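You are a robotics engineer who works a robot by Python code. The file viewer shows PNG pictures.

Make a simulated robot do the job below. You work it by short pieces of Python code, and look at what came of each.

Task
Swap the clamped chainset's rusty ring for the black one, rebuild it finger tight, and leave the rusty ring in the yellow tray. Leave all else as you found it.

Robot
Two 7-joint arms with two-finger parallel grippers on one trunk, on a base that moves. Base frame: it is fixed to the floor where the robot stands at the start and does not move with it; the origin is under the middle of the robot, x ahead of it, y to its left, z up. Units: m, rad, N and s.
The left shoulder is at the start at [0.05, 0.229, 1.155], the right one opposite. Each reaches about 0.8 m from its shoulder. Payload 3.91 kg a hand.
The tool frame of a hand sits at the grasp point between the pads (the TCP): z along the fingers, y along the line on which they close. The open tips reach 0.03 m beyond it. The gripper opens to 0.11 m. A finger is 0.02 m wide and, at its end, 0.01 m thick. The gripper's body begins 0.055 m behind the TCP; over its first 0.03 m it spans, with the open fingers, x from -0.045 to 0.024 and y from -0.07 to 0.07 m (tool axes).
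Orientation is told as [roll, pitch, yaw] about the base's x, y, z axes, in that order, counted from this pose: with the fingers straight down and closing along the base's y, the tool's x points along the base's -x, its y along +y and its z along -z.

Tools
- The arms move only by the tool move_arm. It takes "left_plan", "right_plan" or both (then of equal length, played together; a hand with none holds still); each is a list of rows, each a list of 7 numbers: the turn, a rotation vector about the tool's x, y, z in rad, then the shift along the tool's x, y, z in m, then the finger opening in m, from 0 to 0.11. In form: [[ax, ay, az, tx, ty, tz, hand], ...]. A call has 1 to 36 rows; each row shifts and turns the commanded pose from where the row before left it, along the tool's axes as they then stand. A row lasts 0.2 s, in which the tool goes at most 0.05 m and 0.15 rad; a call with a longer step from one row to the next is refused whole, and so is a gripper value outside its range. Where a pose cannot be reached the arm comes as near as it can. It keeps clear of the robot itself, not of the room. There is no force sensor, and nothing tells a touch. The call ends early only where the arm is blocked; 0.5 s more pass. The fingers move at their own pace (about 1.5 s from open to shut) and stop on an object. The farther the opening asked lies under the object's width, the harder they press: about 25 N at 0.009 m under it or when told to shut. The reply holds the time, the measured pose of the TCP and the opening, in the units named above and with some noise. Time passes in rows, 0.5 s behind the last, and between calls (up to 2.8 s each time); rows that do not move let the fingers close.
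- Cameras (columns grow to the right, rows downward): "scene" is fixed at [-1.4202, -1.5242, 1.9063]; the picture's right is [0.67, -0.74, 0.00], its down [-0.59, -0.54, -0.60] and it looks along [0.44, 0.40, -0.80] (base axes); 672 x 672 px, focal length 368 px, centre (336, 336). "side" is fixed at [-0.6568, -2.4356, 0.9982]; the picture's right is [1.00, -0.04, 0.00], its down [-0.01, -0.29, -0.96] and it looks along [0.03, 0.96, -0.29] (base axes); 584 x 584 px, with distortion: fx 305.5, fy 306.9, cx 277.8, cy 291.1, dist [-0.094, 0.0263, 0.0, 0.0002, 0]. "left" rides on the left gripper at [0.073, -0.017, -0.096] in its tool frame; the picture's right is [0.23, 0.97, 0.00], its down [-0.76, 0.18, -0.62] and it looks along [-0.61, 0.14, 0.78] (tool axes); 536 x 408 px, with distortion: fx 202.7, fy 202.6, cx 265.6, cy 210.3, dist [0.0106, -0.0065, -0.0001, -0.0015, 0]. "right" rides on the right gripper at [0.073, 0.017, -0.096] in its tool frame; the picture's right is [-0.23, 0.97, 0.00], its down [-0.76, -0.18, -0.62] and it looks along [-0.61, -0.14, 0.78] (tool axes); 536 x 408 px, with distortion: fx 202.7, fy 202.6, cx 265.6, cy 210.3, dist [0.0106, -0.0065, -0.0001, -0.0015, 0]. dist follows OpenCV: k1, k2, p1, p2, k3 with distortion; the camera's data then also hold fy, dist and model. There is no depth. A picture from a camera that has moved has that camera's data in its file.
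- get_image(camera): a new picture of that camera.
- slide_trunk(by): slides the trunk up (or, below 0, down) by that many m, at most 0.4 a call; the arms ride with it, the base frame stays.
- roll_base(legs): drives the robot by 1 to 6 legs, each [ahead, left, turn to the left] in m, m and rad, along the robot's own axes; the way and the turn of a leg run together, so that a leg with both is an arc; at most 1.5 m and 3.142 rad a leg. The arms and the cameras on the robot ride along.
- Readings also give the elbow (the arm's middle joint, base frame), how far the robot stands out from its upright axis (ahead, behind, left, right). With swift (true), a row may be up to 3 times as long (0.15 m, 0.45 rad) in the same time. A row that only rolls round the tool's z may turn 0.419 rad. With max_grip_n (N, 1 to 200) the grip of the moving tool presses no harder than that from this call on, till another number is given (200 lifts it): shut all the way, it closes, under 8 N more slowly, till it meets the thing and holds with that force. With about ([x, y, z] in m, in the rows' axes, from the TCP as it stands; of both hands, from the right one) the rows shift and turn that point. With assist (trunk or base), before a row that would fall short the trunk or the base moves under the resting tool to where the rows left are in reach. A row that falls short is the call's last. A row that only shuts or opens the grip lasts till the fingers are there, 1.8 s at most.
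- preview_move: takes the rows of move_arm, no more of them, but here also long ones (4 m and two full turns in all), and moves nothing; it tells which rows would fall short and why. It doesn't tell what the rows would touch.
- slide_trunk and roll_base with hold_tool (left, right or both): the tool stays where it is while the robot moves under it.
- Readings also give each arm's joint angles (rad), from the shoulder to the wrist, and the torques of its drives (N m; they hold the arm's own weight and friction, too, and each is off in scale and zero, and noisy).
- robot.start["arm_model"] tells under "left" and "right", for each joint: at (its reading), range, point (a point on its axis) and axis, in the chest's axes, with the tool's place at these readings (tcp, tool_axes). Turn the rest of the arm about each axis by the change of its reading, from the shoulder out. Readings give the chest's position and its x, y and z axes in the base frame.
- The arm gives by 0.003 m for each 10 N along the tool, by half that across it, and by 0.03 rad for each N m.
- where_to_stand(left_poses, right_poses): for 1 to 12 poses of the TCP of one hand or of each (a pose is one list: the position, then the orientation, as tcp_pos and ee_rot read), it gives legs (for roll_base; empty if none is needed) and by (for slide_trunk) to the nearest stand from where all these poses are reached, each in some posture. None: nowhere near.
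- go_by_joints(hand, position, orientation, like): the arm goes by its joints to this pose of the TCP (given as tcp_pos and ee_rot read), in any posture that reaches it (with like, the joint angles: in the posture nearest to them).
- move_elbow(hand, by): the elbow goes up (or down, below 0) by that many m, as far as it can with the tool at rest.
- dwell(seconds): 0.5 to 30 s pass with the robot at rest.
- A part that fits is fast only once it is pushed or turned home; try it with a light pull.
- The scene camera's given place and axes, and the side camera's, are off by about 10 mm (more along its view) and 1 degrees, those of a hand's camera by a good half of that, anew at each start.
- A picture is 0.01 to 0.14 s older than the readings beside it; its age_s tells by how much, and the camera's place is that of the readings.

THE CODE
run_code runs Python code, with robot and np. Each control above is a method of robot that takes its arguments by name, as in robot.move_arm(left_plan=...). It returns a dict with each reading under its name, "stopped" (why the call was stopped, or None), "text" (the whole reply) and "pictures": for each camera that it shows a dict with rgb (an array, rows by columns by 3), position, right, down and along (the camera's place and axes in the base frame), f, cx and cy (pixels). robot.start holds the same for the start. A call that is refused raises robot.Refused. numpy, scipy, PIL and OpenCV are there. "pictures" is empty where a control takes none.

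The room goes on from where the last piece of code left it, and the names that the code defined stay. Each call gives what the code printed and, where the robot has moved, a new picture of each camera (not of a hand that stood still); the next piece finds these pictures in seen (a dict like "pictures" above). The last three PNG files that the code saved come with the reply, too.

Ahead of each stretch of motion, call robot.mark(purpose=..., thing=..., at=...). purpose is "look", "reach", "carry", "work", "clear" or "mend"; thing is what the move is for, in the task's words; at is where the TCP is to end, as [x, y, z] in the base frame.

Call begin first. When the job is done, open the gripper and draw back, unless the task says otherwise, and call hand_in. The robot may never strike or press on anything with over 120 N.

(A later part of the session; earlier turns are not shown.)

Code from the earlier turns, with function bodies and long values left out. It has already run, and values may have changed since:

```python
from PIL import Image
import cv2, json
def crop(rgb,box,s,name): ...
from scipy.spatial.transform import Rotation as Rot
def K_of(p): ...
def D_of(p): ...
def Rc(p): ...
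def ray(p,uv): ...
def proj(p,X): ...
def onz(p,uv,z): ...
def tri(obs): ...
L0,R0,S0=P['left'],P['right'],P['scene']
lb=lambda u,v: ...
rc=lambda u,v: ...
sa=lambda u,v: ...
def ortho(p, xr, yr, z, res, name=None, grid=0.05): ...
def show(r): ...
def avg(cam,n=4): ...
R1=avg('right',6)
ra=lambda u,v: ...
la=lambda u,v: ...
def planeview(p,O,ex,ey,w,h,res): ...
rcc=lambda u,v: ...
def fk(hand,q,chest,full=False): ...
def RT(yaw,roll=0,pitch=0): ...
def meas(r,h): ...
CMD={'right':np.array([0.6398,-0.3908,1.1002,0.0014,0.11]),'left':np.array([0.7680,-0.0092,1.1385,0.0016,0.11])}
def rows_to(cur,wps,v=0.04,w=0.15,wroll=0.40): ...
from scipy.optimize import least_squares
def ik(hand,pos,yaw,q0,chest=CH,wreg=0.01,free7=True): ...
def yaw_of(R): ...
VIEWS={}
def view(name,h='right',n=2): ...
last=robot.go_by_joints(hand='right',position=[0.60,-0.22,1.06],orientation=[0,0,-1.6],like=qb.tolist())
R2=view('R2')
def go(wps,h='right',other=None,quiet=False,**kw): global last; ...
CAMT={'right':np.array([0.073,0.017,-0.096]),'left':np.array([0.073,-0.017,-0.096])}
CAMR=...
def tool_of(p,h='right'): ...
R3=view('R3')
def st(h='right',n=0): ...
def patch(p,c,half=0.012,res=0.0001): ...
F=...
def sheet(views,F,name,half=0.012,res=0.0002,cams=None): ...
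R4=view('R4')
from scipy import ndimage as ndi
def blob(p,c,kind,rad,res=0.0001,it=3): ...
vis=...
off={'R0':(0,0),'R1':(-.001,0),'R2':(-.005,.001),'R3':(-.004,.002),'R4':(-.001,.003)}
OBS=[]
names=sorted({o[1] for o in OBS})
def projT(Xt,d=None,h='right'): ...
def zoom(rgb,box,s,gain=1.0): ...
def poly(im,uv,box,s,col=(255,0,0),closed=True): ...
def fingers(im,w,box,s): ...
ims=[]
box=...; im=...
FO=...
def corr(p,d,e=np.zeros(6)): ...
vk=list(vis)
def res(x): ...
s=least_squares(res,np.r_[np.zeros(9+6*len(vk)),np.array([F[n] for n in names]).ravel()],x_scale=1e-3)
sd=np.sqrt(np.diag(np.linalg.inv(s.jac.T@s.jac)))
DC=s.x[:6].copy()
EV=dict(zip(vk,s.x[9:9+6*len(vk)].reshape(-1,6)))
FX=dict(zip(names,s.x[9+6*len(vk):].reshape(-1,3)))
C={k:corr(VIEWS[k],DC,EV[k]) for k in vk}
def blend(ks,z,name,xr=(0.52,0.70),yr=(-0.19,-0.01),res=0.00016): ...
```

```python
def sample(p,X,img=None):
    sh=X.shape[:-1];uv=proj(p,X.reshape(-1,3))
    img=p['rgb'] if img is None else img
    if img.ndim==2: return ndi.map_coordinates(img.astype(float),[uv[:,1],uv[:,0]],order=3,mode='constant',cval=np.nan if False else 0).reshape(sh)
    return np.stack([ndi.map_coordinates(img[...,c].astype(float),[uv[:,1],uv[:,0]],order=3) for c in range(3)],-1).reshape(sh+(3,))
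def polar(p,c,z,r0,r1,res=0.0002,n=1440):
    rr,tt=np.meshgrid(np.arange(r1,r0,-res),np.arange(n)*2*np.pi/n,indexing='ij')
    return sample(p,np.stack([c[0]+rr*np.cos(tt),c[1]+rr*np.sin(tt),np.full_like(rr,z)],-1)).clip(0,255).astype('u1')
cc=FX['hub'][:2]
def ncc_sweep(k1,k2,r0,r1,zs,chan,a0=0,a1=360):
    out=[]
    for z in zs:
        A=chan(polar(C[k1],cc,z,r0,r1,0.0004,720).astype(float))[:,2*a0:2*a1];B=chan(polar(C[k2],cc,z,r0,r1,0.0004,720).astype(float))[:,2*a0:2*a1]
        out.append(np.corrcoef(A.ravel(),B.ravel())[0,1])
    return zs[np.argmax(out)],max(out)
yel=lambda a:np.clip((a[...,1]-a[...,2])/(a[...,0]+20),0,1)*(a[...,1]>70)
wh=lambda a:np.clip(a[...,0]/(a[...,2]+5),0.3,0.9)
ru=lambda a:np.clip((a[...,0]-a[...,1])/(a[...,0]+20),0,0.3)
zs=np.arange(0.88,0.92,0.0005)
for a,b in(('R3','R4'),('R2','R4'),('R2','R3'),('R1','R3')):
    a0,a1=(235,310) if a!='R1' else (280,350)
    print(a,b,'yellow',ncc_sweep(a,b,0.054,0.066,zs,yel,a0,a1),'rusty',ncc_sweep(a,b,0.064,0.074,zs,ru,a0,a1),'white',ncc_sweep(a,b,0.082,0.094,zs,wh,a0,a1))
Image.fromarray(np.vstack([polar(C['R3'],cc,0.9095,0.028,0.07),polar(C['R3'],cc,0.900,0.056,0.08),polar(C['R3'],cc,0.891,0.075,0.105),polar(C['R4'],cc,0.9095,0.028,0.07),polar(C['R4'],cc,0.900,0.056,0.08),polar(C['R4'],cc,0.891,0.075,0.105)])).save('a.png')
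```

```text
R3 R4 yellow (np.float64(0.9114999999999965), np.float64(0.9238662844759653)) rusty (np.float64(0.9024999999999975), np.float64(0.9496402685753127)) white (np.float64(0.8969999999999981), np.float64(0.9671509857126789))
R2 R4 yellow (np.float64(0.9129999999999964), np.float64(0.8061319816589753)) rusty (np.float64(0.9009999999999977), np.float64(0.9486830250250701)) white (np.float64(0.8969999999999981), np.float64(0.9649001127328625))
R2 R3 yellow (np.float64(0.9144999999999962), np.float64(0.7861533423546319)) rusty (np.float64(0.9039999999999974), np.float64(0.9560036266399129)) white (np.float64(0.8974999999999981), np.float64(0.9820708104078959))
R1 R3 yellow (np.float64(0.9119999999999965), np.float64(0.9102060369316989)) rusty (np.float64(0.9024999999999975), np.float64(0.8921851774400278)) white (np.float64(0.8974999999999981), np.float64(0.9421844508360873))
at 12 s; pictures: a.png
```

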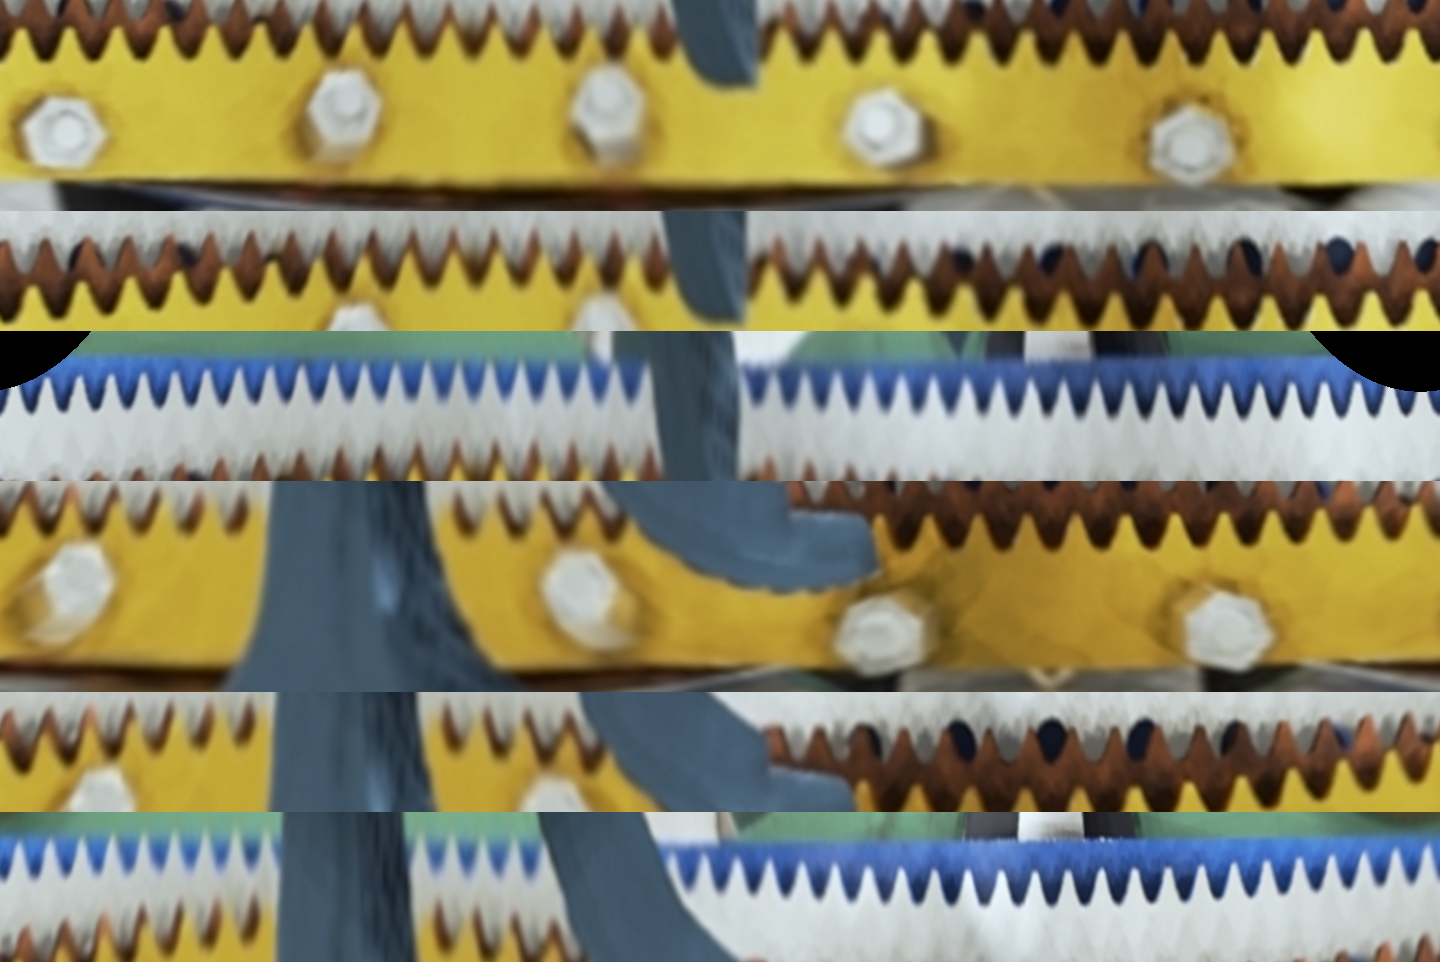

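```python
from scipy.special import erf
_uu,_vv=np.meshgrid(np.arange(536.),np.arange(408.))
NRM=np.dstack([cv2.undistortPoints(np.stack([_uu,_vv],-1).reshape(-1,1,2),K_of(R0),D_of(R0)).reshape(408,536,2),np.ones((408,536))])
def handmask(w,grow=3):
    m=np.zeros((408,536),'u1')
    for sg in(-1,1):
        for (z0,z1,t) in((0.031,0.0,0.0125),(0.014,-0.06,0.021)):
            pts=np.array([[x,sg*(w/2+y),z] for x in(-.011,.0115) for y in(0,t) for z in(z0,z1)])
            cv2.fillConvexPoly(m,cv2.convexHull(projT(pts).round().astype(np.int32)),1)
    cv2.fillPoly(m,[np.array([[0,408],[0,385],[50,340],[97,275],[160,258],[350,236],[432,229],[490,292],[536,340],[536,408]])],1)
    return ndi.binary_dilation(m,iterations=grow)
def toplane(p,n,O,R=np.eye(3)):
    # pixel rays n -> coordinates in the plane through O with axes R
    d=n@Rc(p).T@R;o=R.T@(p['position']-O);t=-o[2]/d[:,2]
    return o[:2]+d[:,:2]*t[:,None],t
def ring_sd(xy,m):
    r=np.hypot(xy[:,0],xy[:,1]);a=m['N']*(np.arctan2(xy[:,1],xy[:,0])-m['ph'])
    ro=m['r']+sum(c*np.cos((k+1)*a) for k,c in enumerate(m['h']));dr=-sum(c*(k+1)*np.sin((k+1)*a) for k,c in enumerate(m['h']))*m['N']/m['r']
    return (r-ro)/np.sqrt(1+0.7*dr**2+0.3*(m['h'][0]*m['N']/m['r'])**2/2)
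def ring_R(m): return Rot.from_rotvec([*m.get('tilt',(0,0)),0]).as_matrix()
def ring_px(p,m,ch,w,extra=None,band=0.0065,nsec=24):
    xy,t=toplane(p,NRM.reshape(-1,3),np.array(m['c']),ring_R(m));r=np.hypot(*xy.T)
    ok=(np.abs(r-m['r'])<band)&(t>0)&~handmask(w).ravel()
    ok&=((_uu>2)&(_uu<533)&(_vv>2)).ravel()
    if extra is not None: ok&=~extra.ravel()
    idx=np.nonzero(ok)[0];sec=((np.arctan2(xy[idx,1],xy[idx,0])+np.pi)/(2*np.pi)*nsec).astype(int)%nsec
    cnt=np.bincount(sec,minlength=nsec);keep=cnt[sec]>40;idx=idx[keep];sec=sec[keep]
    return dict(n=NRM.reshape(-1,3)[idx],I=ch(p['rgb'].astype(float)).ravel()[idx],sec=sec,nsec=nsec,idx=idx)
def demean(M,S):
    c=np.maximum(np.bincount(S['sec'],minlength=S['nsec']),1)
    return M-(np.bincount(S['sec'],M,S['nsec'])/c)[S['sec']]
def cmp(M,S):
    M=demean(M,S);I=demean(S['I'],S);n=S['nsec']
    b=np.bincount(S['sec'],M*I,n)/(np.bincount(S['sec'],M*M,n)+1e-3)
    return I-np.maximum(b,0)[S['sec']]*M
def ring_res(p,m,S):
    sd=None;R=ring_R(m)
    for dz in(0,-m['t']/2,-m['t']):
        xy,t=toplane(p,S['n'],np.array(m['c'])+R[:,2]*dz,R);s_=ring_sd(xy,m)/t*203
        sd=s_ if sd is None else np.minimum(sd,s_)
    return cmp(0.5-0.5*erf(sd/1.25),S)
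chW=lambda a:a[...,0];chY=lambda a:a[...,1]-0.8*a[...,2];chR=lambda a:-(a[...,1]+a[...,2])/2
def find_phase(p,m,S):
    phs=np.linspace(0,2*np.pi/m['N'],24,endpoint=False);c=[np.sum(ring_res(p,dict(m,ph=a),S)**2) for a in phs];return phs[np.argmin(c)]
WID={'R0':.11,'R1':.11,'R2':.11,'R3':.045,'R4':.026}
MW=dict(N=44,c=[*cc,0.897],r=0.0895,h=[0.003,0.0004,0.0002],ph=0,t=0.002);MY=dict(N=30,c=[*cc,0.9115],r=0.0605,h=[0.003,0.0004,0.0002],ph=0,t=0.002)
for m,ch in((MW,chW),(MY,chY)):
    ks=['R1','R2','R3','R4']
    for it in range(2):
        SS={k:ring_px(C[k],m,ch,WID[k],band=0.0045) for k in ks}
        if it==0: m['ph']=find_phase(C['R3'],m,SS['R3'])
        un=lambda x:dict(m,c=list(x[:3]),r=x[3],h=list(x[4:7]),ph=x[7],t=x[8])
        s=least_squares(lambda x:np.concatenate([ring_res(C[k],un(x),SS[k]) for k in ks]),np.r_[m['c'],m['r'],m['h'],m['ph'],m['t']],x_scale=[1e-3]*7+[1e-2,1e-3],loss='soft_l1',f_scale=10)
        m.update(un(s.x));print(s.x*1e3,np.std(s.fun))
def ring_pts(m,dz=0,n=1500):
    a=np.linspace(0,2*np.pi,n);r=m['r']+sum(c*np.cos((k+1)*m['N']*(a-m['ph'])) for k,c in enumerate(m['h']))
    return np.array(m['c'])+np.stack([r*np.cos(a),r*np.sin(a),np.full(n,dz)],1)@ring_R(m).T
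box=(110,45,345,265);im=zoom(R4['rgb'],box,5)
for m in(MW,MY):poly(im,proj(C['R4'],ring_pts(m)),box,5)
Image.fromarray(im).save('a.png')
```

```text
[ 609.1642 -102.2498  896.7858   88.5957    3.6669    0.6522    0.0613   67.1318    0.    ] 28.449786334033682
[ 609.0689 -102.2136  896.8209   88.5137    3.447     0.5511   -0.0465   67.6546   -0.    ] 27.649469728727368
[ 607.9751 -100.3531  911.6692   60.0051    3.4073    0.4728   -0.0745   78.1928    0.    ] 6.597291412031758
[ 607.9751 -100.3531  911.6692   60.0051    3.4073    0.4728   -0.0745   78.1927    0.    ] 6.6847055838039395
at 12 s; pictures: a.png
```

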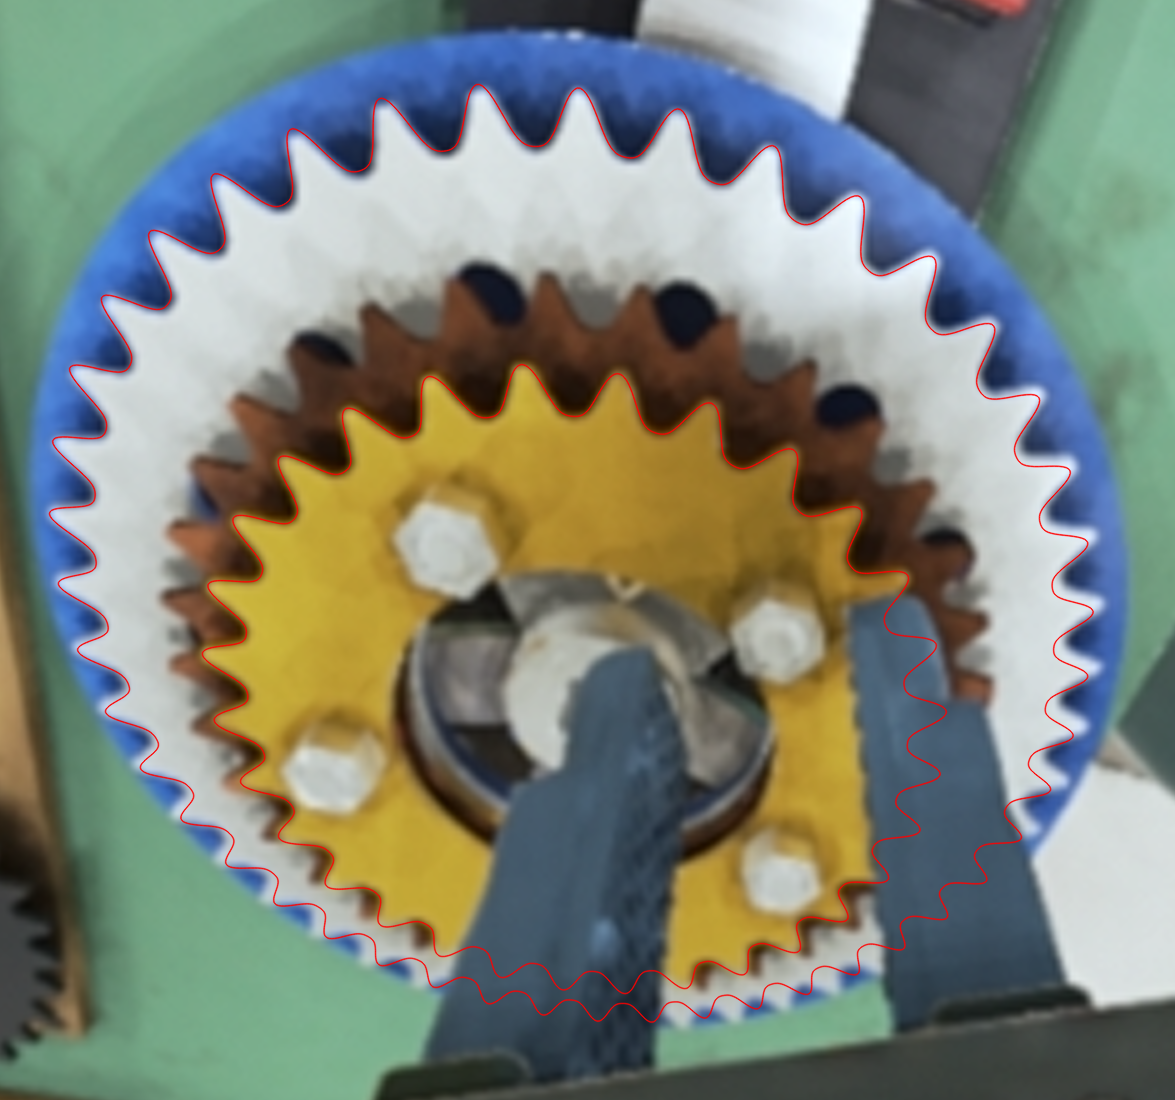

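```python
def fitring(m,ch,ks,cams,fit_t=True,extra=None,band=0.0045):
    for it in range(2):
        SS={k:ring_px(cams[k],m,ch,WID[k],band=band,extra=None if extra is None else extra[k]) for k in ks}
        if it==0: m['ph']=find_phase(cams[ks[0]],m,SS[ks[0]])
        un=lambda x:dict(m,c=list(x[:3]),r=x[3],h=list(x[4:7]),ph=x[7],t=abs(x[8]))
        s=least_squares(lambda x:np.concatenate([ring_res(cams[k],un(x),SS[k]) for k in ks]),np.r_[m['c'],m['r'],m['h'],m['ph'],max(m['t'],0.001)],x_scale=[1e-3]*7+[1e-2,1e-3],loss='soft_l1',f_scale=10)
        m.update(un(s.x))
    print(m['N'],s.x*1e3,np.std(s.fun));return m
MW=fitring(dict(N=45,c=[0.608,-0.1003,0.897],r=0.0903,h=[0.0034,0.0004,0.0],ph=0,t=0.002),chW,['R3','R1','R2','R4'],C)
def ringmask(p,m,grow=0.0015):
    xy,t=toplane(p,NRM.reshape(-1,3),np.array(m['c']),ring_R(m));return ((ring_sd(xy,m)<grow)&(t>0)).reshape(408,536)
ex={k:ringmask(C[k],MY) for k in vk}
for N in(35,36):
    MRu=fitring(dict(N=N,c=[0.608,-0.1003,0.904],r=N*0.0127/2/np.pi-0.0006,h=[0.0034,0.0004,0.0],ph=0,t=0.002),chR,['R3','R1','R2','R4'],C,extra=ex)
    globals()['MR%d'%N]=MRu
box=(110,45,345,265);im=zoom(R4['rgb'],box,5)
for m in(MW,MR35):poly(im,proj(C['R4'],ring_pts(m)),box,5)
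Image.fromarray(im).save('a.png')
```

```text
45 [ 607.9834 -100.3667  896.9053   90.1377    3.5517    0.5627   -0.0616   42.6379    0.    ] 12.834504432712343
35 [ 608.3311 -100.2255  903.5138   70.9832    2.0098    0.0486    0.318     2.1098    6.3033] 30.798229670118292
36 [607.8547 -99.9987 903.3783  72.8413   0.6785   0.0591  -0.0323 150.9002   3.9235] 32.61660375221939
at 12 s; pictures: a.png
```

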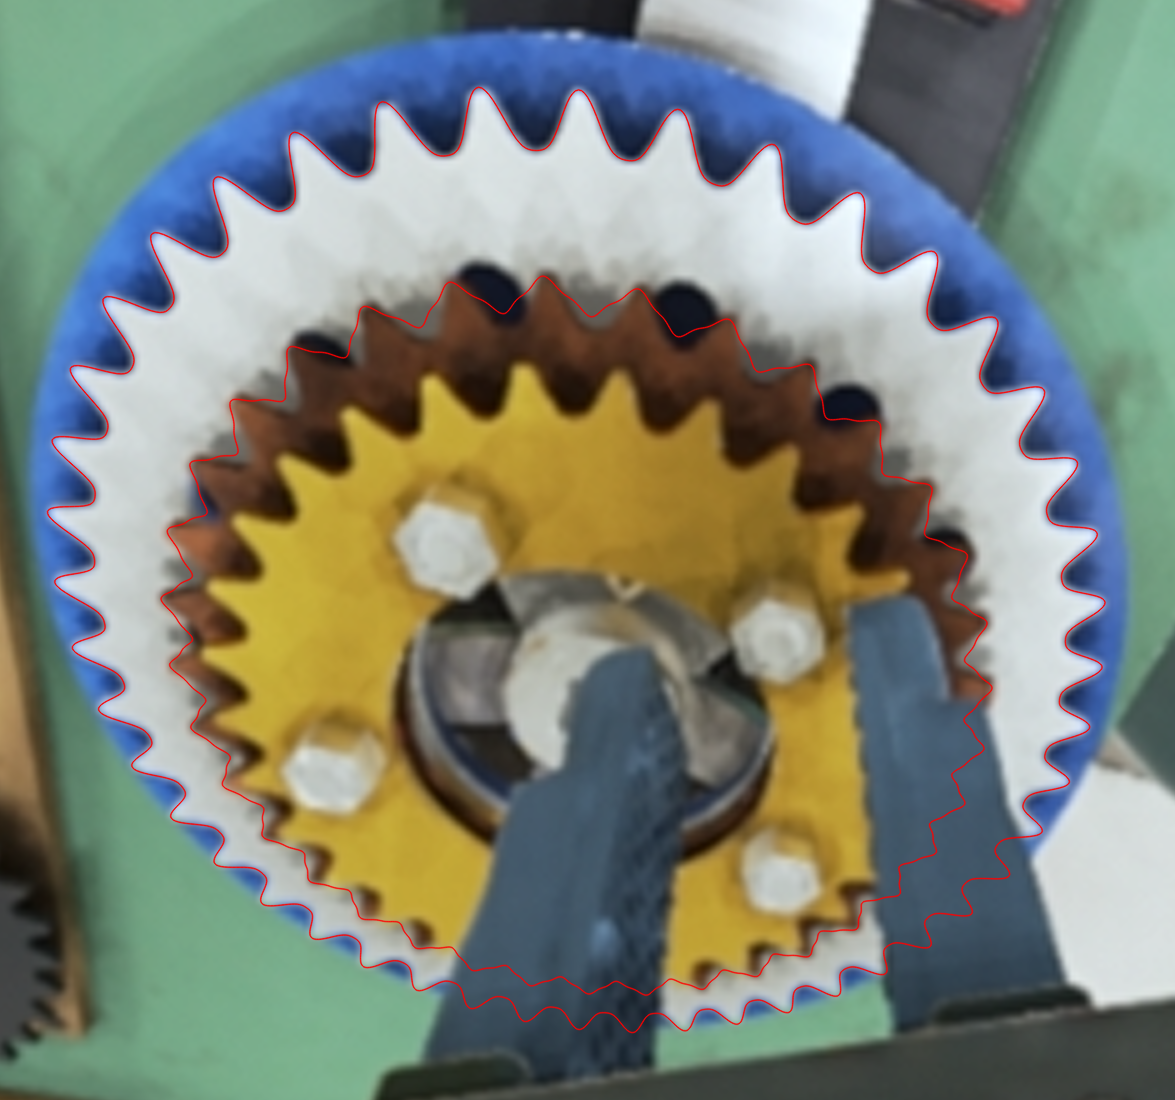

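```python
MW['t']=0;MY['t']=0
CEN=np.array([0.60798,-0.10036]);RB=0.0429;A0=np.radians(10.4)
STUD={n:CEN+RB*np.array([np.cos(A0+i*2*np.pi/5),np.sin(A0+i*2*np.pi/5)]) for i,n in enumerate('CDEAB')}
print(STUD)
def ring_res(p,m,S):
    sd=None;R=ring_R(m)
    for dz in((0,-m['t']/2,-m['t']) if m['t']>1e-5 else(0,)):
        xy,t=toplane(p,S['n'],np.array(m['c'])+R[:,2]*dz,R);s_=ring_sd(xy,m)/t*203
        sd=s_ if sd is None else np.minimum(sd,s_)
    return cmp(0.5-0.5*erf(sd/1.25),S)
REF=[(MW,chW),(MY,chY)]
def locate(p,w=None,ref=None,extra=None,say=True):
    w=p['r']['right_grip_width'] if w is None else w;ref=REF if ref is None else ref
    e=np.zeros(6)
    for it in range(2):
        q=corr(p,DC,e);SS=[ring_px(q,m,ch,w,extra=extra,band=0.0045) for m,ch in ref]
        def f(x):
            q=corr(p,DC,x);return np.concatenate([ring_res(q,m,S)/25 for (m,ch),S in zip(ref,SS)]+[x/np.array([.0006]*3+[.0012]*3)])
        s=least_squares(f,e,x_scale=1e-3,loss='soft_l1');e=s.x
    q=corr(p,DC,e);q['e']=e;q['tip']=q['tcp']+q['Rt'][:,2]*0.03
    q['rot']=Rot.from_matrix(q['Rt']@RT(p['cmd'][3]).T).as_rotvec() if 'cmd' in p else None
    if say: print('tip',q['tip'],'e',np.round(e*1e3,1),'rms',round(np.std(s.fun)*25,1),len(s.fun),*(('tip-cmd mm',np.round((q['tip']+[0,0,.03]-p['cmd'][:3])*1e3,1),'rot',np.round(q['rot']*1e3,1)) if 'cmd' in p else()))
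    return q
def view(name=None,h='right',n=1):
    p=avg(h,n); p['hand']=h; p['r']=last; p['cmd']=CMD[h].copy(); p.pop('g'); VIEWS[name or 'v%d'%len(VIEWS)]=p; return p
R4['cmd']=CMD['right'].copy();R3['cmd']=np.array([0.59,-0.155,1.02,-3.0,.045]);R2['cmd']=np.array([0.6,-0.22,1.06,-1.6,.11])
for k in('R2','R3','R4'): C[k]=locate(VIEWS[k])
err=C['R4']['tip']+[0,0,.03]-CMD['right'][:3]
tgt=np.r_[STUD['A'],0.9460]-err;print(tgt)
robot.mark(purpose='reach',thing='first nut of the chainset',at=[*STUD['A'],0.946])
go([[*tgt,None,None,{'n':3}]])
q=locate(view())
def pic(q,name='a.png',box=(205,130,325,230),s=9,pts=(),gain=1.0):
    im=zoom(q['rgb'],box,s,gain)
    for X in pts:
        X=np.array(X)
        if X.ndim==1:
            u=((proj(q,X)-box[:2])*s).round().astype(int);cv2.drawMarker(im,tuple(map(int,u)),(255,0,0),cv2.MARKER_CROSS,9,1)
        else: poly(im,proj(q,X),box,s)
    if name: Image.fromarray(im).save(name)
    return im
def circ(c,z,r,n=48,ph=0): a=ph+np.arange(n)*2*np.pi/n;return np.stack([c[0]+r*np.cos(a),c[1]+r*np.sin(a),np.full(n,z)],1)
HEX0=np.radians(-7.6)
pic(q,pts=[circ(STUD['A'],0.9205,0.0075,6,HEX0),circ(STUD['A'],0.9117,0.0075,6,HEX0),circ(STUD['B'],0.9205,0.0075,6,HEX0),circ(STUD['B'],0.9117,0.0075,6,HEX0)],box=(170,120,320,230),s=8);
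```

```text
{'C': array([ 0.6502, -0.0926]), 'D': array([ 0.6137, -0.0578]), 'E': array([ 0.5693, -0.0818]), 'A': array([ 0.5784, -0.1314]), 'B': array([ 0.6284, -0.1381])}
tip [ 0.601  -0.2207  1.0284] e [ 0.4 -0.3 -0.9  0.8  3.1 -0.2] rms 9.0 4820 tip-cmd mm [ 1.  -0.7 -1.6] rot [-1.7  4.2  0.3]
tip [ 0.5913 -0.154   0.9894] e [ 0.5  0.2 -0.4  0.7 -0.1 -1. ] rms 9.4 9344 tip-cmd mm [ 1.3  1.  -0.6] rot [-0.2 -5.4 -3.8]
tip [ 0.5803 -0.132   0.9357] e [-0.2 -0.6  0.3  3.2  1.6  0.9] rms 10.4 8347 tip-cmd mm [ 1.3 -1.  -2.3] rot [ 1.4 -3.4 -5.9]
[ 0.577  -0.1304  0.9483]
t 12.7 rows 3 cmd [ 0.577  -0.1304  0.9483 -4.316   0.026 ] grip 0.0259 tcp [0.5772, -0.1298, 0.9473] [-0.002, 0.002, 1.964] 
   q [1.925, 0.314, -1.97, 2.115, -1.415, 1.161, 2.88] tau [11.69, -0.13, 4.52, -1.0, -0.04, -0.01, -0.03]
tip [ 0.5789 -0.1302  0.9158] e [-0.1 -0.3  0.6  4.3  0.7 -1.6] rms 10.2 10132 tip-cmd mm [ 1.8  0.3 -2.5] rot [ 2.2 -3.6 -3.3]
at 13 s; pictures: scene, right, side, a.png
```

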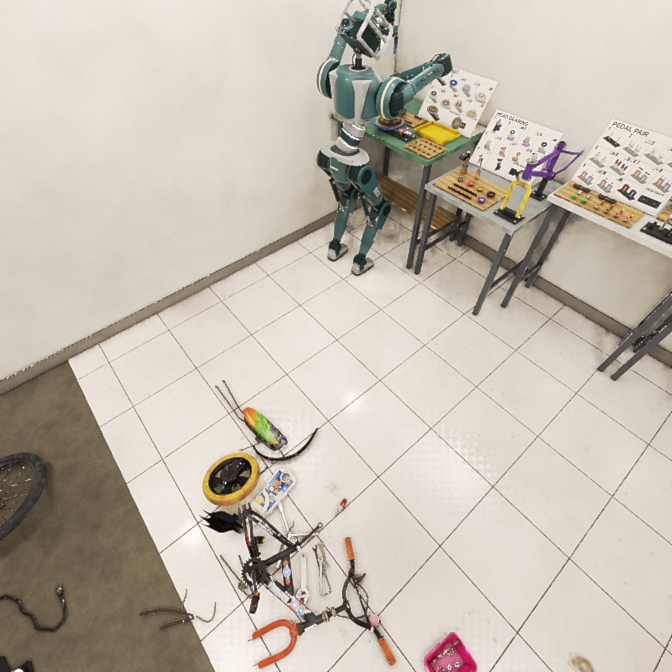

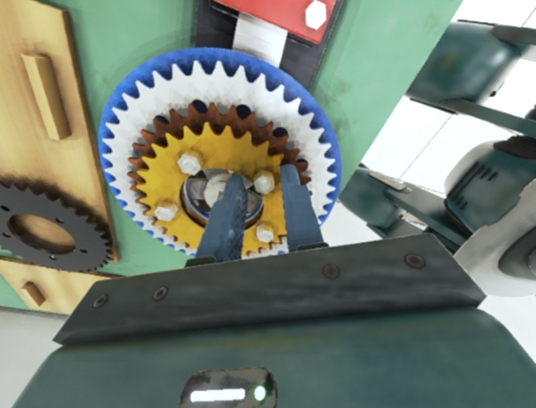

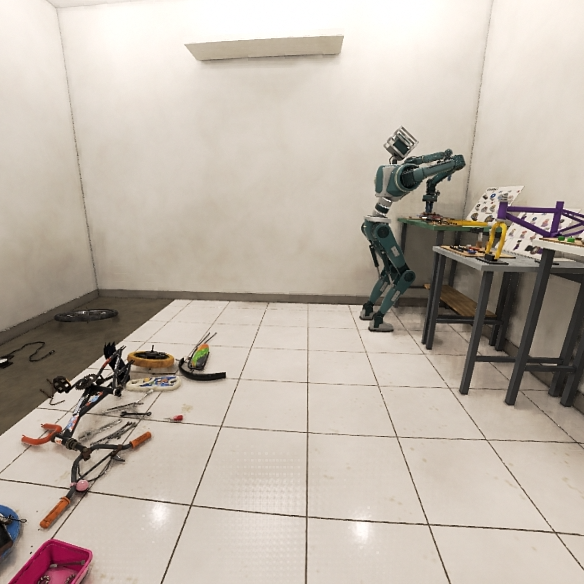

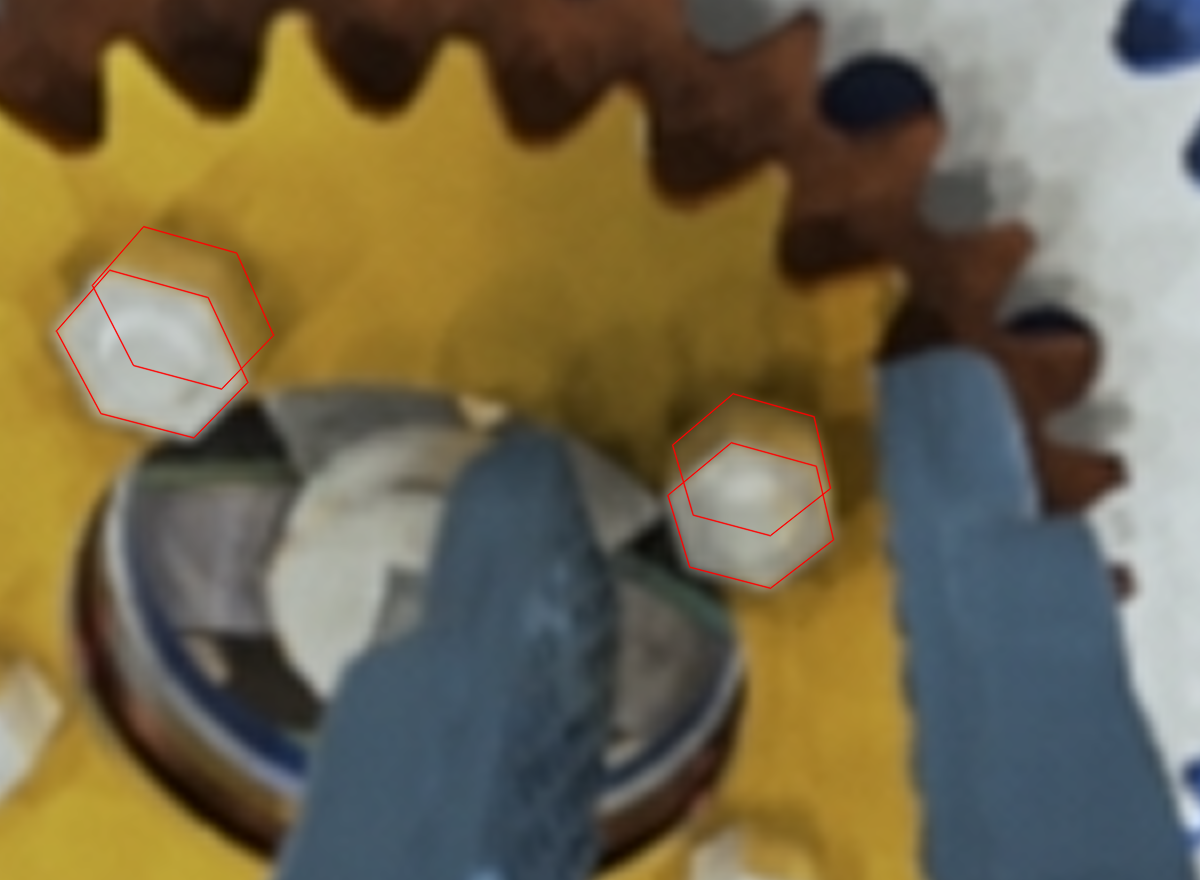

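```python
err=q['tip']+[0,0,.03]-CMD['right'][:3]
tgt=np.r_[STUD['A'],0.9447]-err;print(tgt)
robot.mark(purpose='work',thing='unscrew the first nut',at=[*STUD['A'],0.946])
go([[*tgt,None,0.020,{'n':1}],[None,None,None,None,0.0,{'n':1}]])
q0=locate(view());pic(q0,'a.png',pts=[circ(STUD['A'],0.9205,0.0075,6,HEX0)])
try:
    go([[None,None,tgt[2]+0.0006,-4.316+2*np.pi/3,None,{'w':0.4}]])
except robot.Refused as e:
    print('refused',e)
    go([[None,None,None,-4.316+2*np.pi/3,None]])
q1=locate(view());pic(q1,'b.png',pts=[circ(STUD['A'],0.9205,0.0075,6,HEX0)]);
```

```text
[ 0.5766 -0.1317  0.9472]
t 13.4 rows 2 cmd [ 0.5766 -0.1317  0.9472 -4.316   0.    ] grip 0.0122 tcp [0.5772, -0.1317, 0.9463] [-0.002, 0.0, 1.964] 
   q [1.927, 0.319, -1.972, 2.121, -1.417, 1.159, 2.878] tau [11.86, 0.97, 4.49, -1.15, 0.1, 0.29, -0.05]
tip [ 0.5784 -0.1316  0.9157] e [ 0.3 -1.5 -0.4  2.2  2.6 -1.5] rms 9.8 10088 tip-cmd mm [ 1.8  0.1 -1.5] rot [ 2.8 -3.4 -2.7]
t 15.0 rows 6 cmd [ 0.5766 -0.1317  0.9478 -2.2216  0.    ] grip 0.0122 tcp [0.5774, -0.1313, 0.9467] [-0.005, 0.005, -2.218] 
   q [1.836, 0.356, -1.885, 2.121, -1.466, 1.251, 0.785] tau [11.62, 1.6, 4.25, -0.35, 0.03, 0.63, -0.08]
tip [ 0.5787 -0.1313  0.9162] e [ 1.5 -0.   0.3  1.   3.2 -2.9] rms 10.1 13177 tip-cmd mm [ 2.1  0.4 -1.6] rot [7.9 4.3 0.2]
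at 15 s; pictures: scene, right, side, a.png, b.png
```

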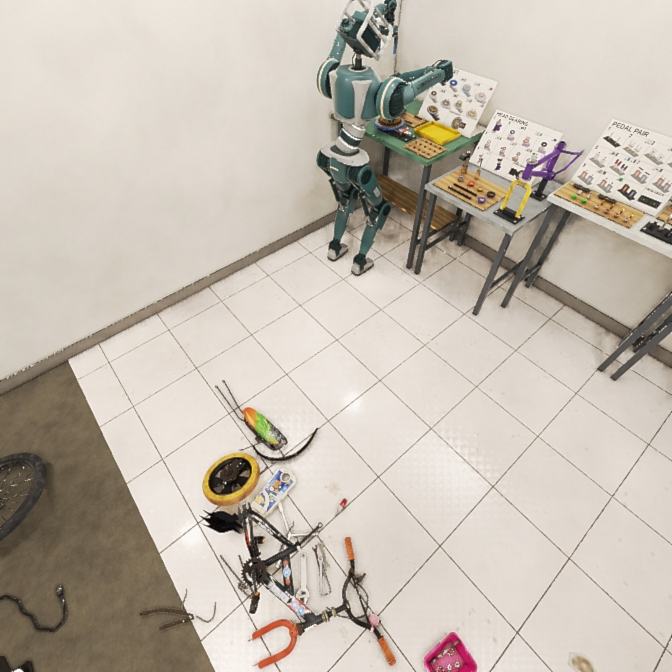

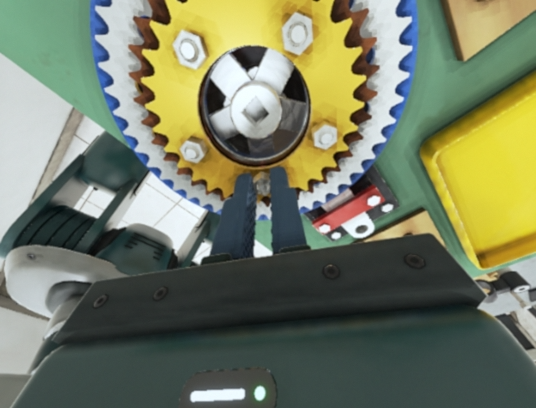

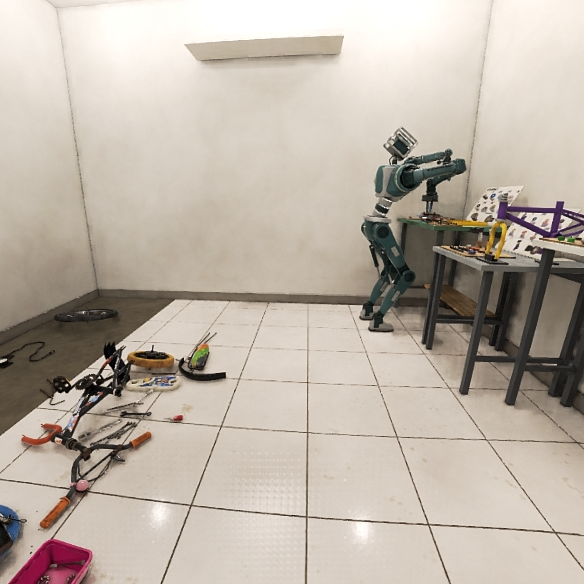

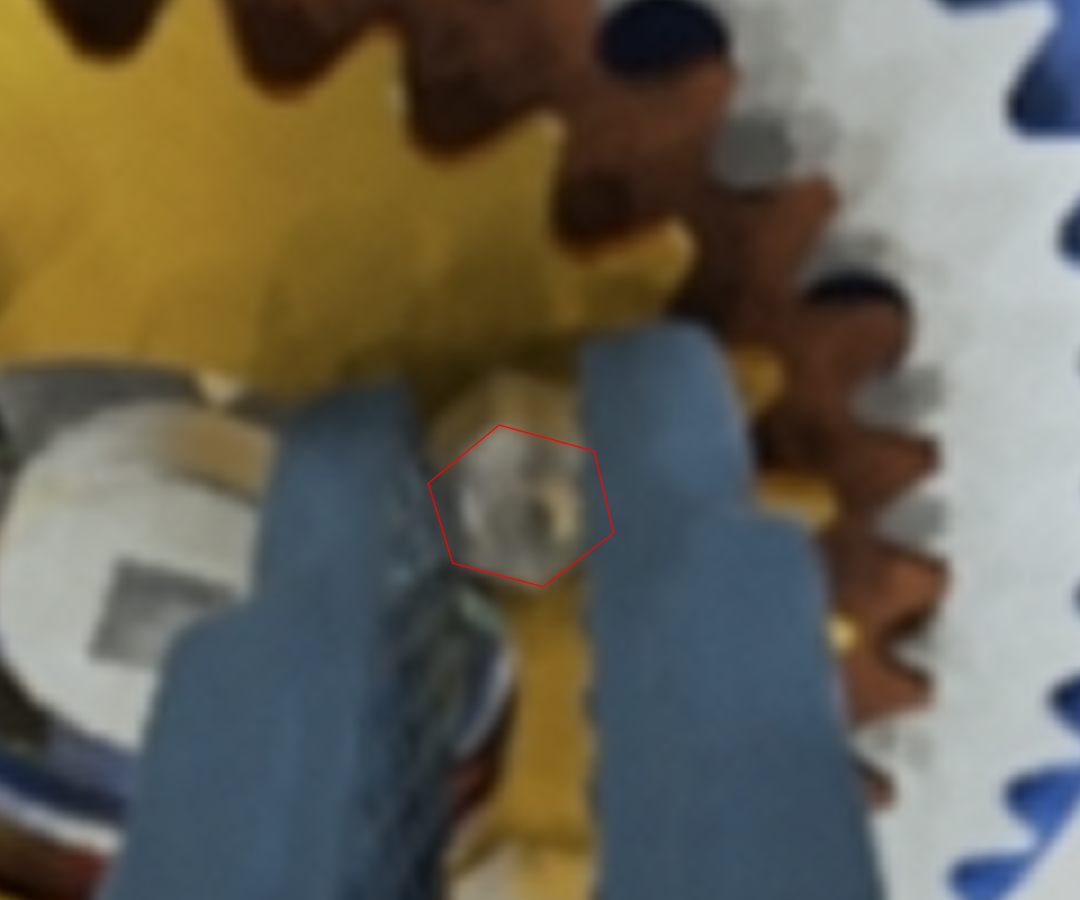

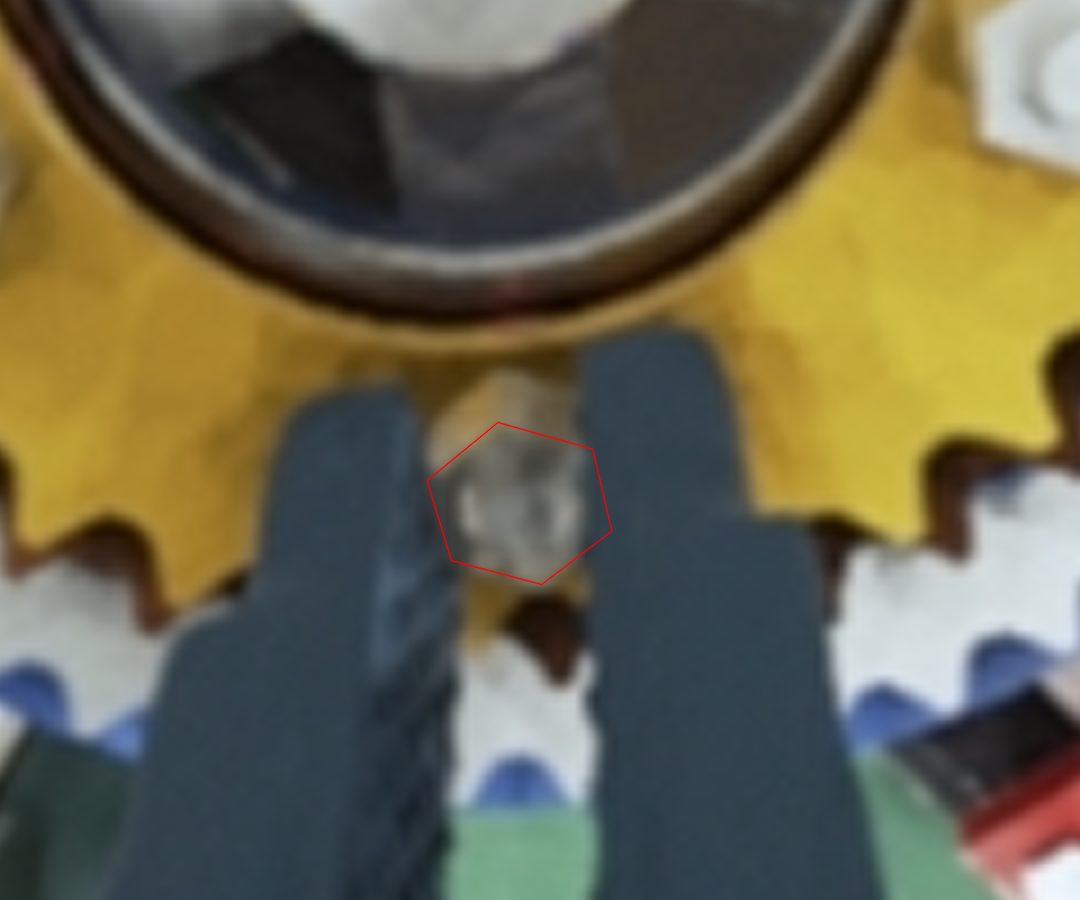

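```python
Y0=-4.316;Y1=Y0+5*np.pi/3
go([[None,None,CMD['right'][2]+0.001,Y1,None,{'w':0.4}]])
q2=locate(view());pic(q2,'a.png',pts=[circ(STUD['A'],0.9205,0.0075,6,HEX0)]);
```

```text
t 17.0 rows 8 cmd [ 0.5766 -0.1317  0.9488  0.92    0.    ] grip 0.0122 tcp [0.5782, -0.1316, 0.9477] [0.005, -0.006, 0.921] 
   q [1.759, 0.382, -1.808, 2.126, -1.508, 1.33, -2.346] tau [12.53, 1.14, 4.93, -0.5, 0.04, 0.92, -0.1]
tip [ 0.5783 -0.1314  0.9167] e [ 0.7  0.4 -0.4  0.8 -2.9 -1.5] rms 9.8 8093 tip-cmd mm [ 1.7  0.3 -2.1] rot [ 6.8 -3.3 -0.4]
at 17 s; pictures: scene, right, side, a.png
```

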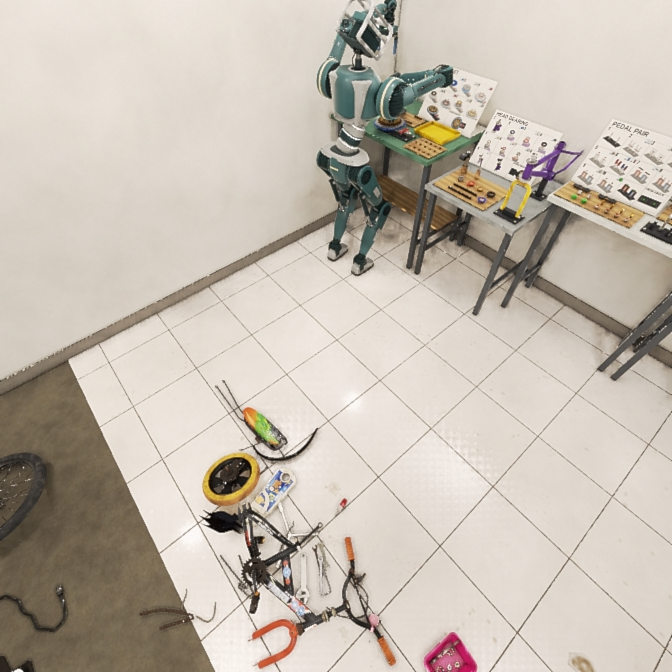

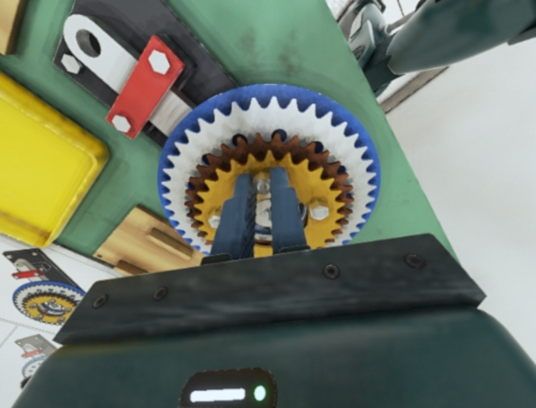

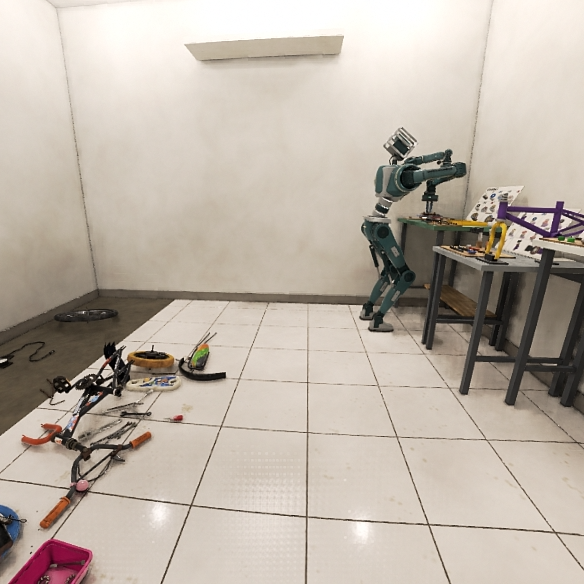

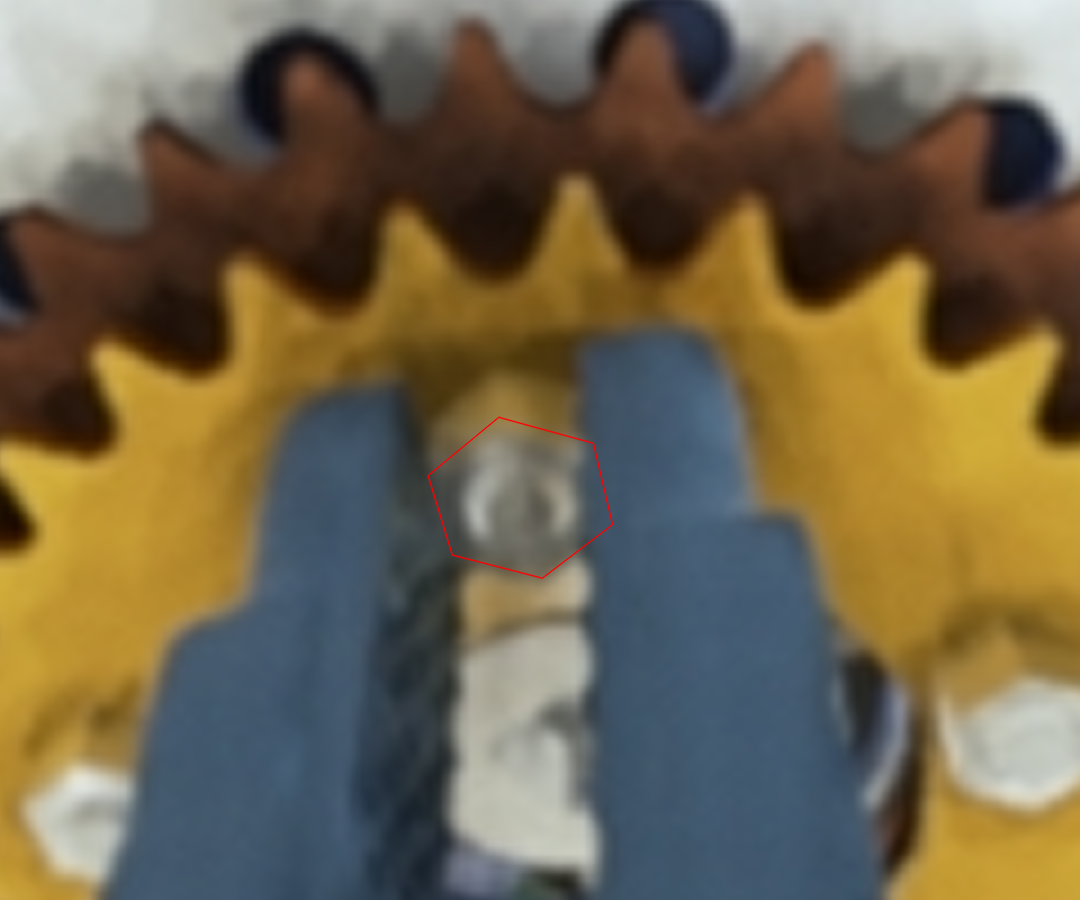

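```python
N_=None
go([[N_,N_,N_,N_,0.022,{'n':1}],[N_,N_,CMD['right'][2]-0.0015,Y0,N_,{'w':0.41}]])
q3=locate(view());pic(q3,'a.png',pts=[circ(STUD['A'],0.9205+0.00104,0.0075,6,HEX0),circ(STUD['A'],0.9117+0.00104,0.0075,6,HEX0)]);
```

```text
t 20.5 rows 14 cmd [ 0.5766 -0.1317  0.9473 -4.316   0.022 ] grip 0.0222 tcp [0.5771, -0.1331, 0.9471] [-0.004, 0.0, 1.966] 
   q [1.941, 0.321, -1.977, 2.128, -1.407, 1.152, 2.878] tau [11.64, 0.3, 4.45, -1.07, -0.06, 0.02, -0.07]
tip [ 0.5778 -0.1328  0.9158] e [-0.4 -0.2  0.4  3.8 -0.9 -1.6] rms 10.2 9716 tip-cmd mm [ 1.2 -1.1 -1.5] rot [ 3.2 -4.9 -4.8]
at 21 s; pictures: scene, right, side, a.png
```

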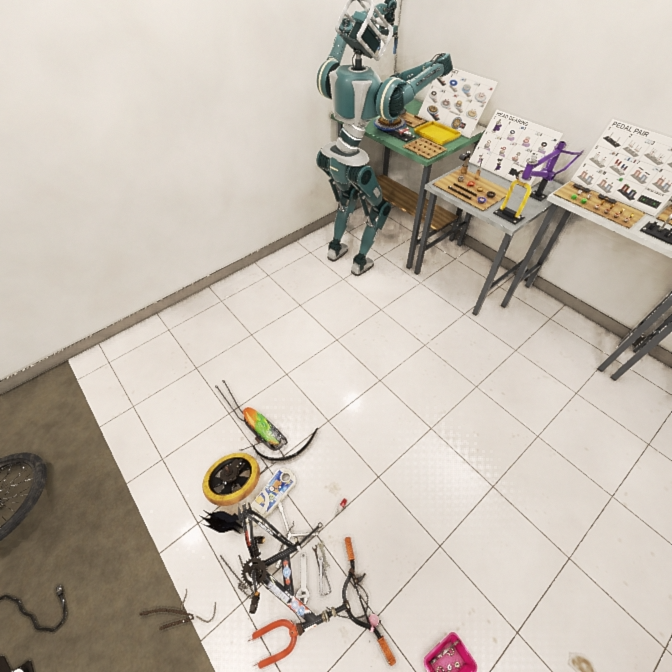

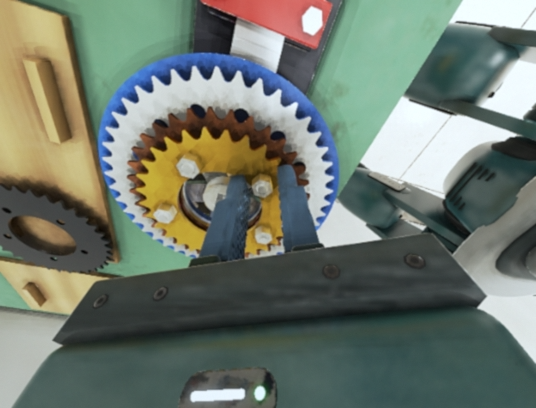

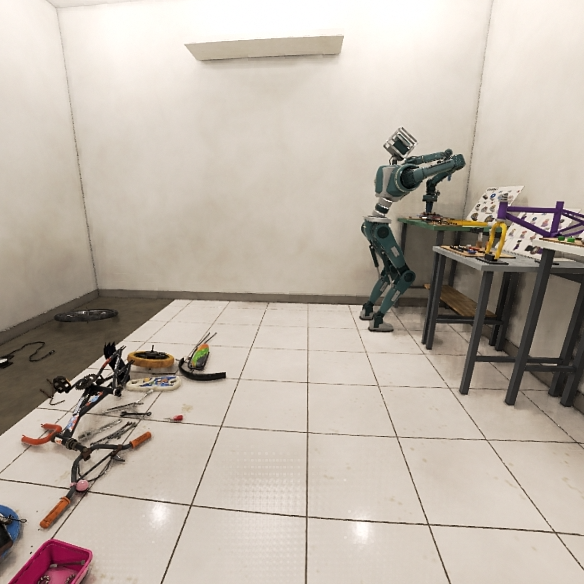

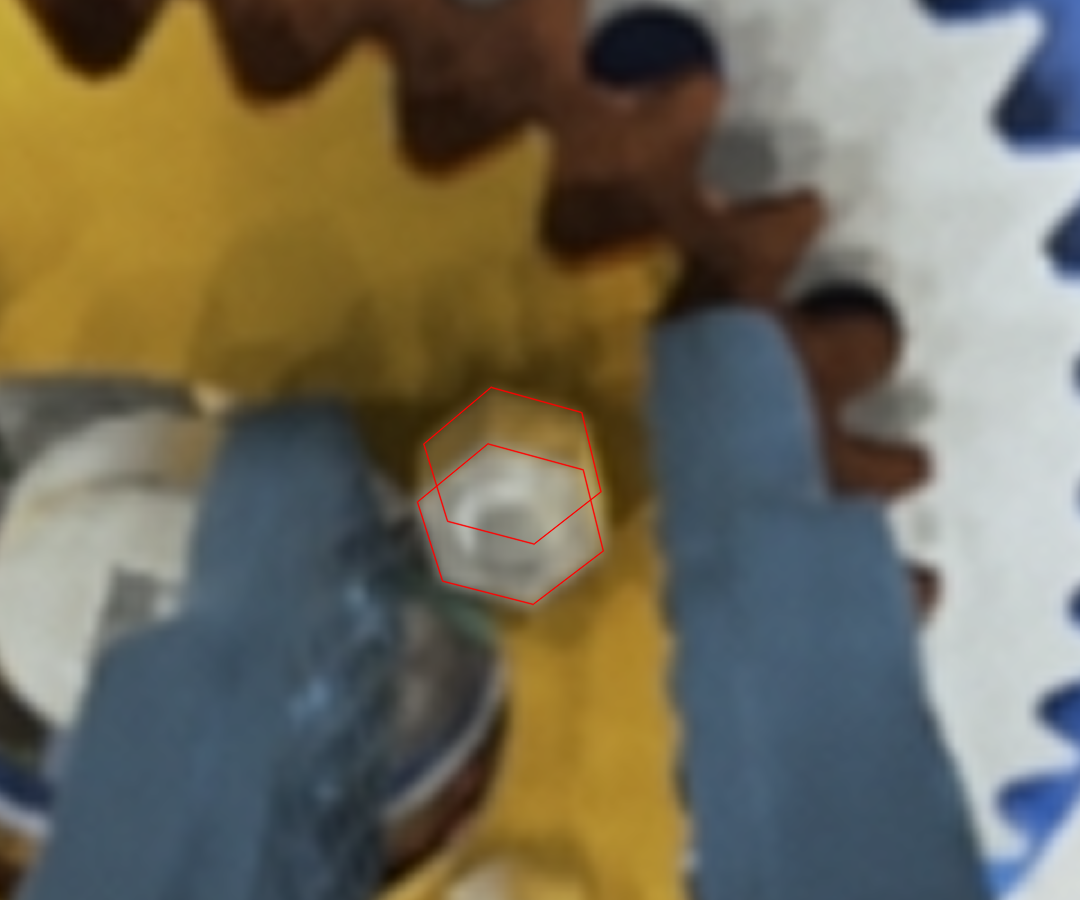

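```python
PITCH=0.00125;DZ=PITCH*5/6
c=CMD['right'].copy()
go([[c[0]+0.0005,c[1]+0.0012,c[2]-0.0005,N_,0.019,{'n':1}],[N_,N_,N_,N_,0.0,{'n':1}],[N_,N_,c[2]-0.0005+DZ+0.002,Y1,N_,{'w':0.41}]])
q=locate(view());pic(q,'a.png',pts=[circ(STUD['A'],0.9205+2*DZ,0.0075,6,HEX0),circ(STUD['A'],0.9117+2*DZ,0.0075,6,HEX0)]);
ims=[ortho(q1,(STUD[n][0]-0.015,STUD[n][0]+0.015),(STUD[n][1]-0.015,STUD[n][1]+0.015),0.9205,0.0001,None,None)[:300,:300] for n in 'BCDE']
ims2=[ortho(C['R4'],(STUD[n][0]-0.015,STUD[n][0]+0.015),(STUD[n][1]-0.015,STUD[n][1]+0.015),0.9205,0.0001,None,None)[:300,:300] for n in 'BCAE']
Image.fromarray(np.vstack([np.hstack(ims),np.hstack(ims2)])).save('b.png')
```

```text
t 24.1 rows 15 cmd [ 0.5771 -0.1305  0.9498  0.92    0.    ] grip 0.0122 tcp [0.5766, -0.131, 0.9493] [0.0, 0.002, 0.922] 
   q [1.744, 0.375, -1.801, 2.119, -1.515, 1.346, -2.344] tau [12.76, 0.1, 6.6, -1.6, -0.38, -0.42, -0.08]
tip [ 0.5781 -0.1316  0.9166] e [-0.5  0.4 -0.7 -0.4 -2.1 -0.8] rms 9.1 7987 tip-cmd mm [ 1.  -1.1 -3.2] rot [-0.6 -0.9  0.8]
at 24 s; pictures: scene, right, side, a.png, b.png
```

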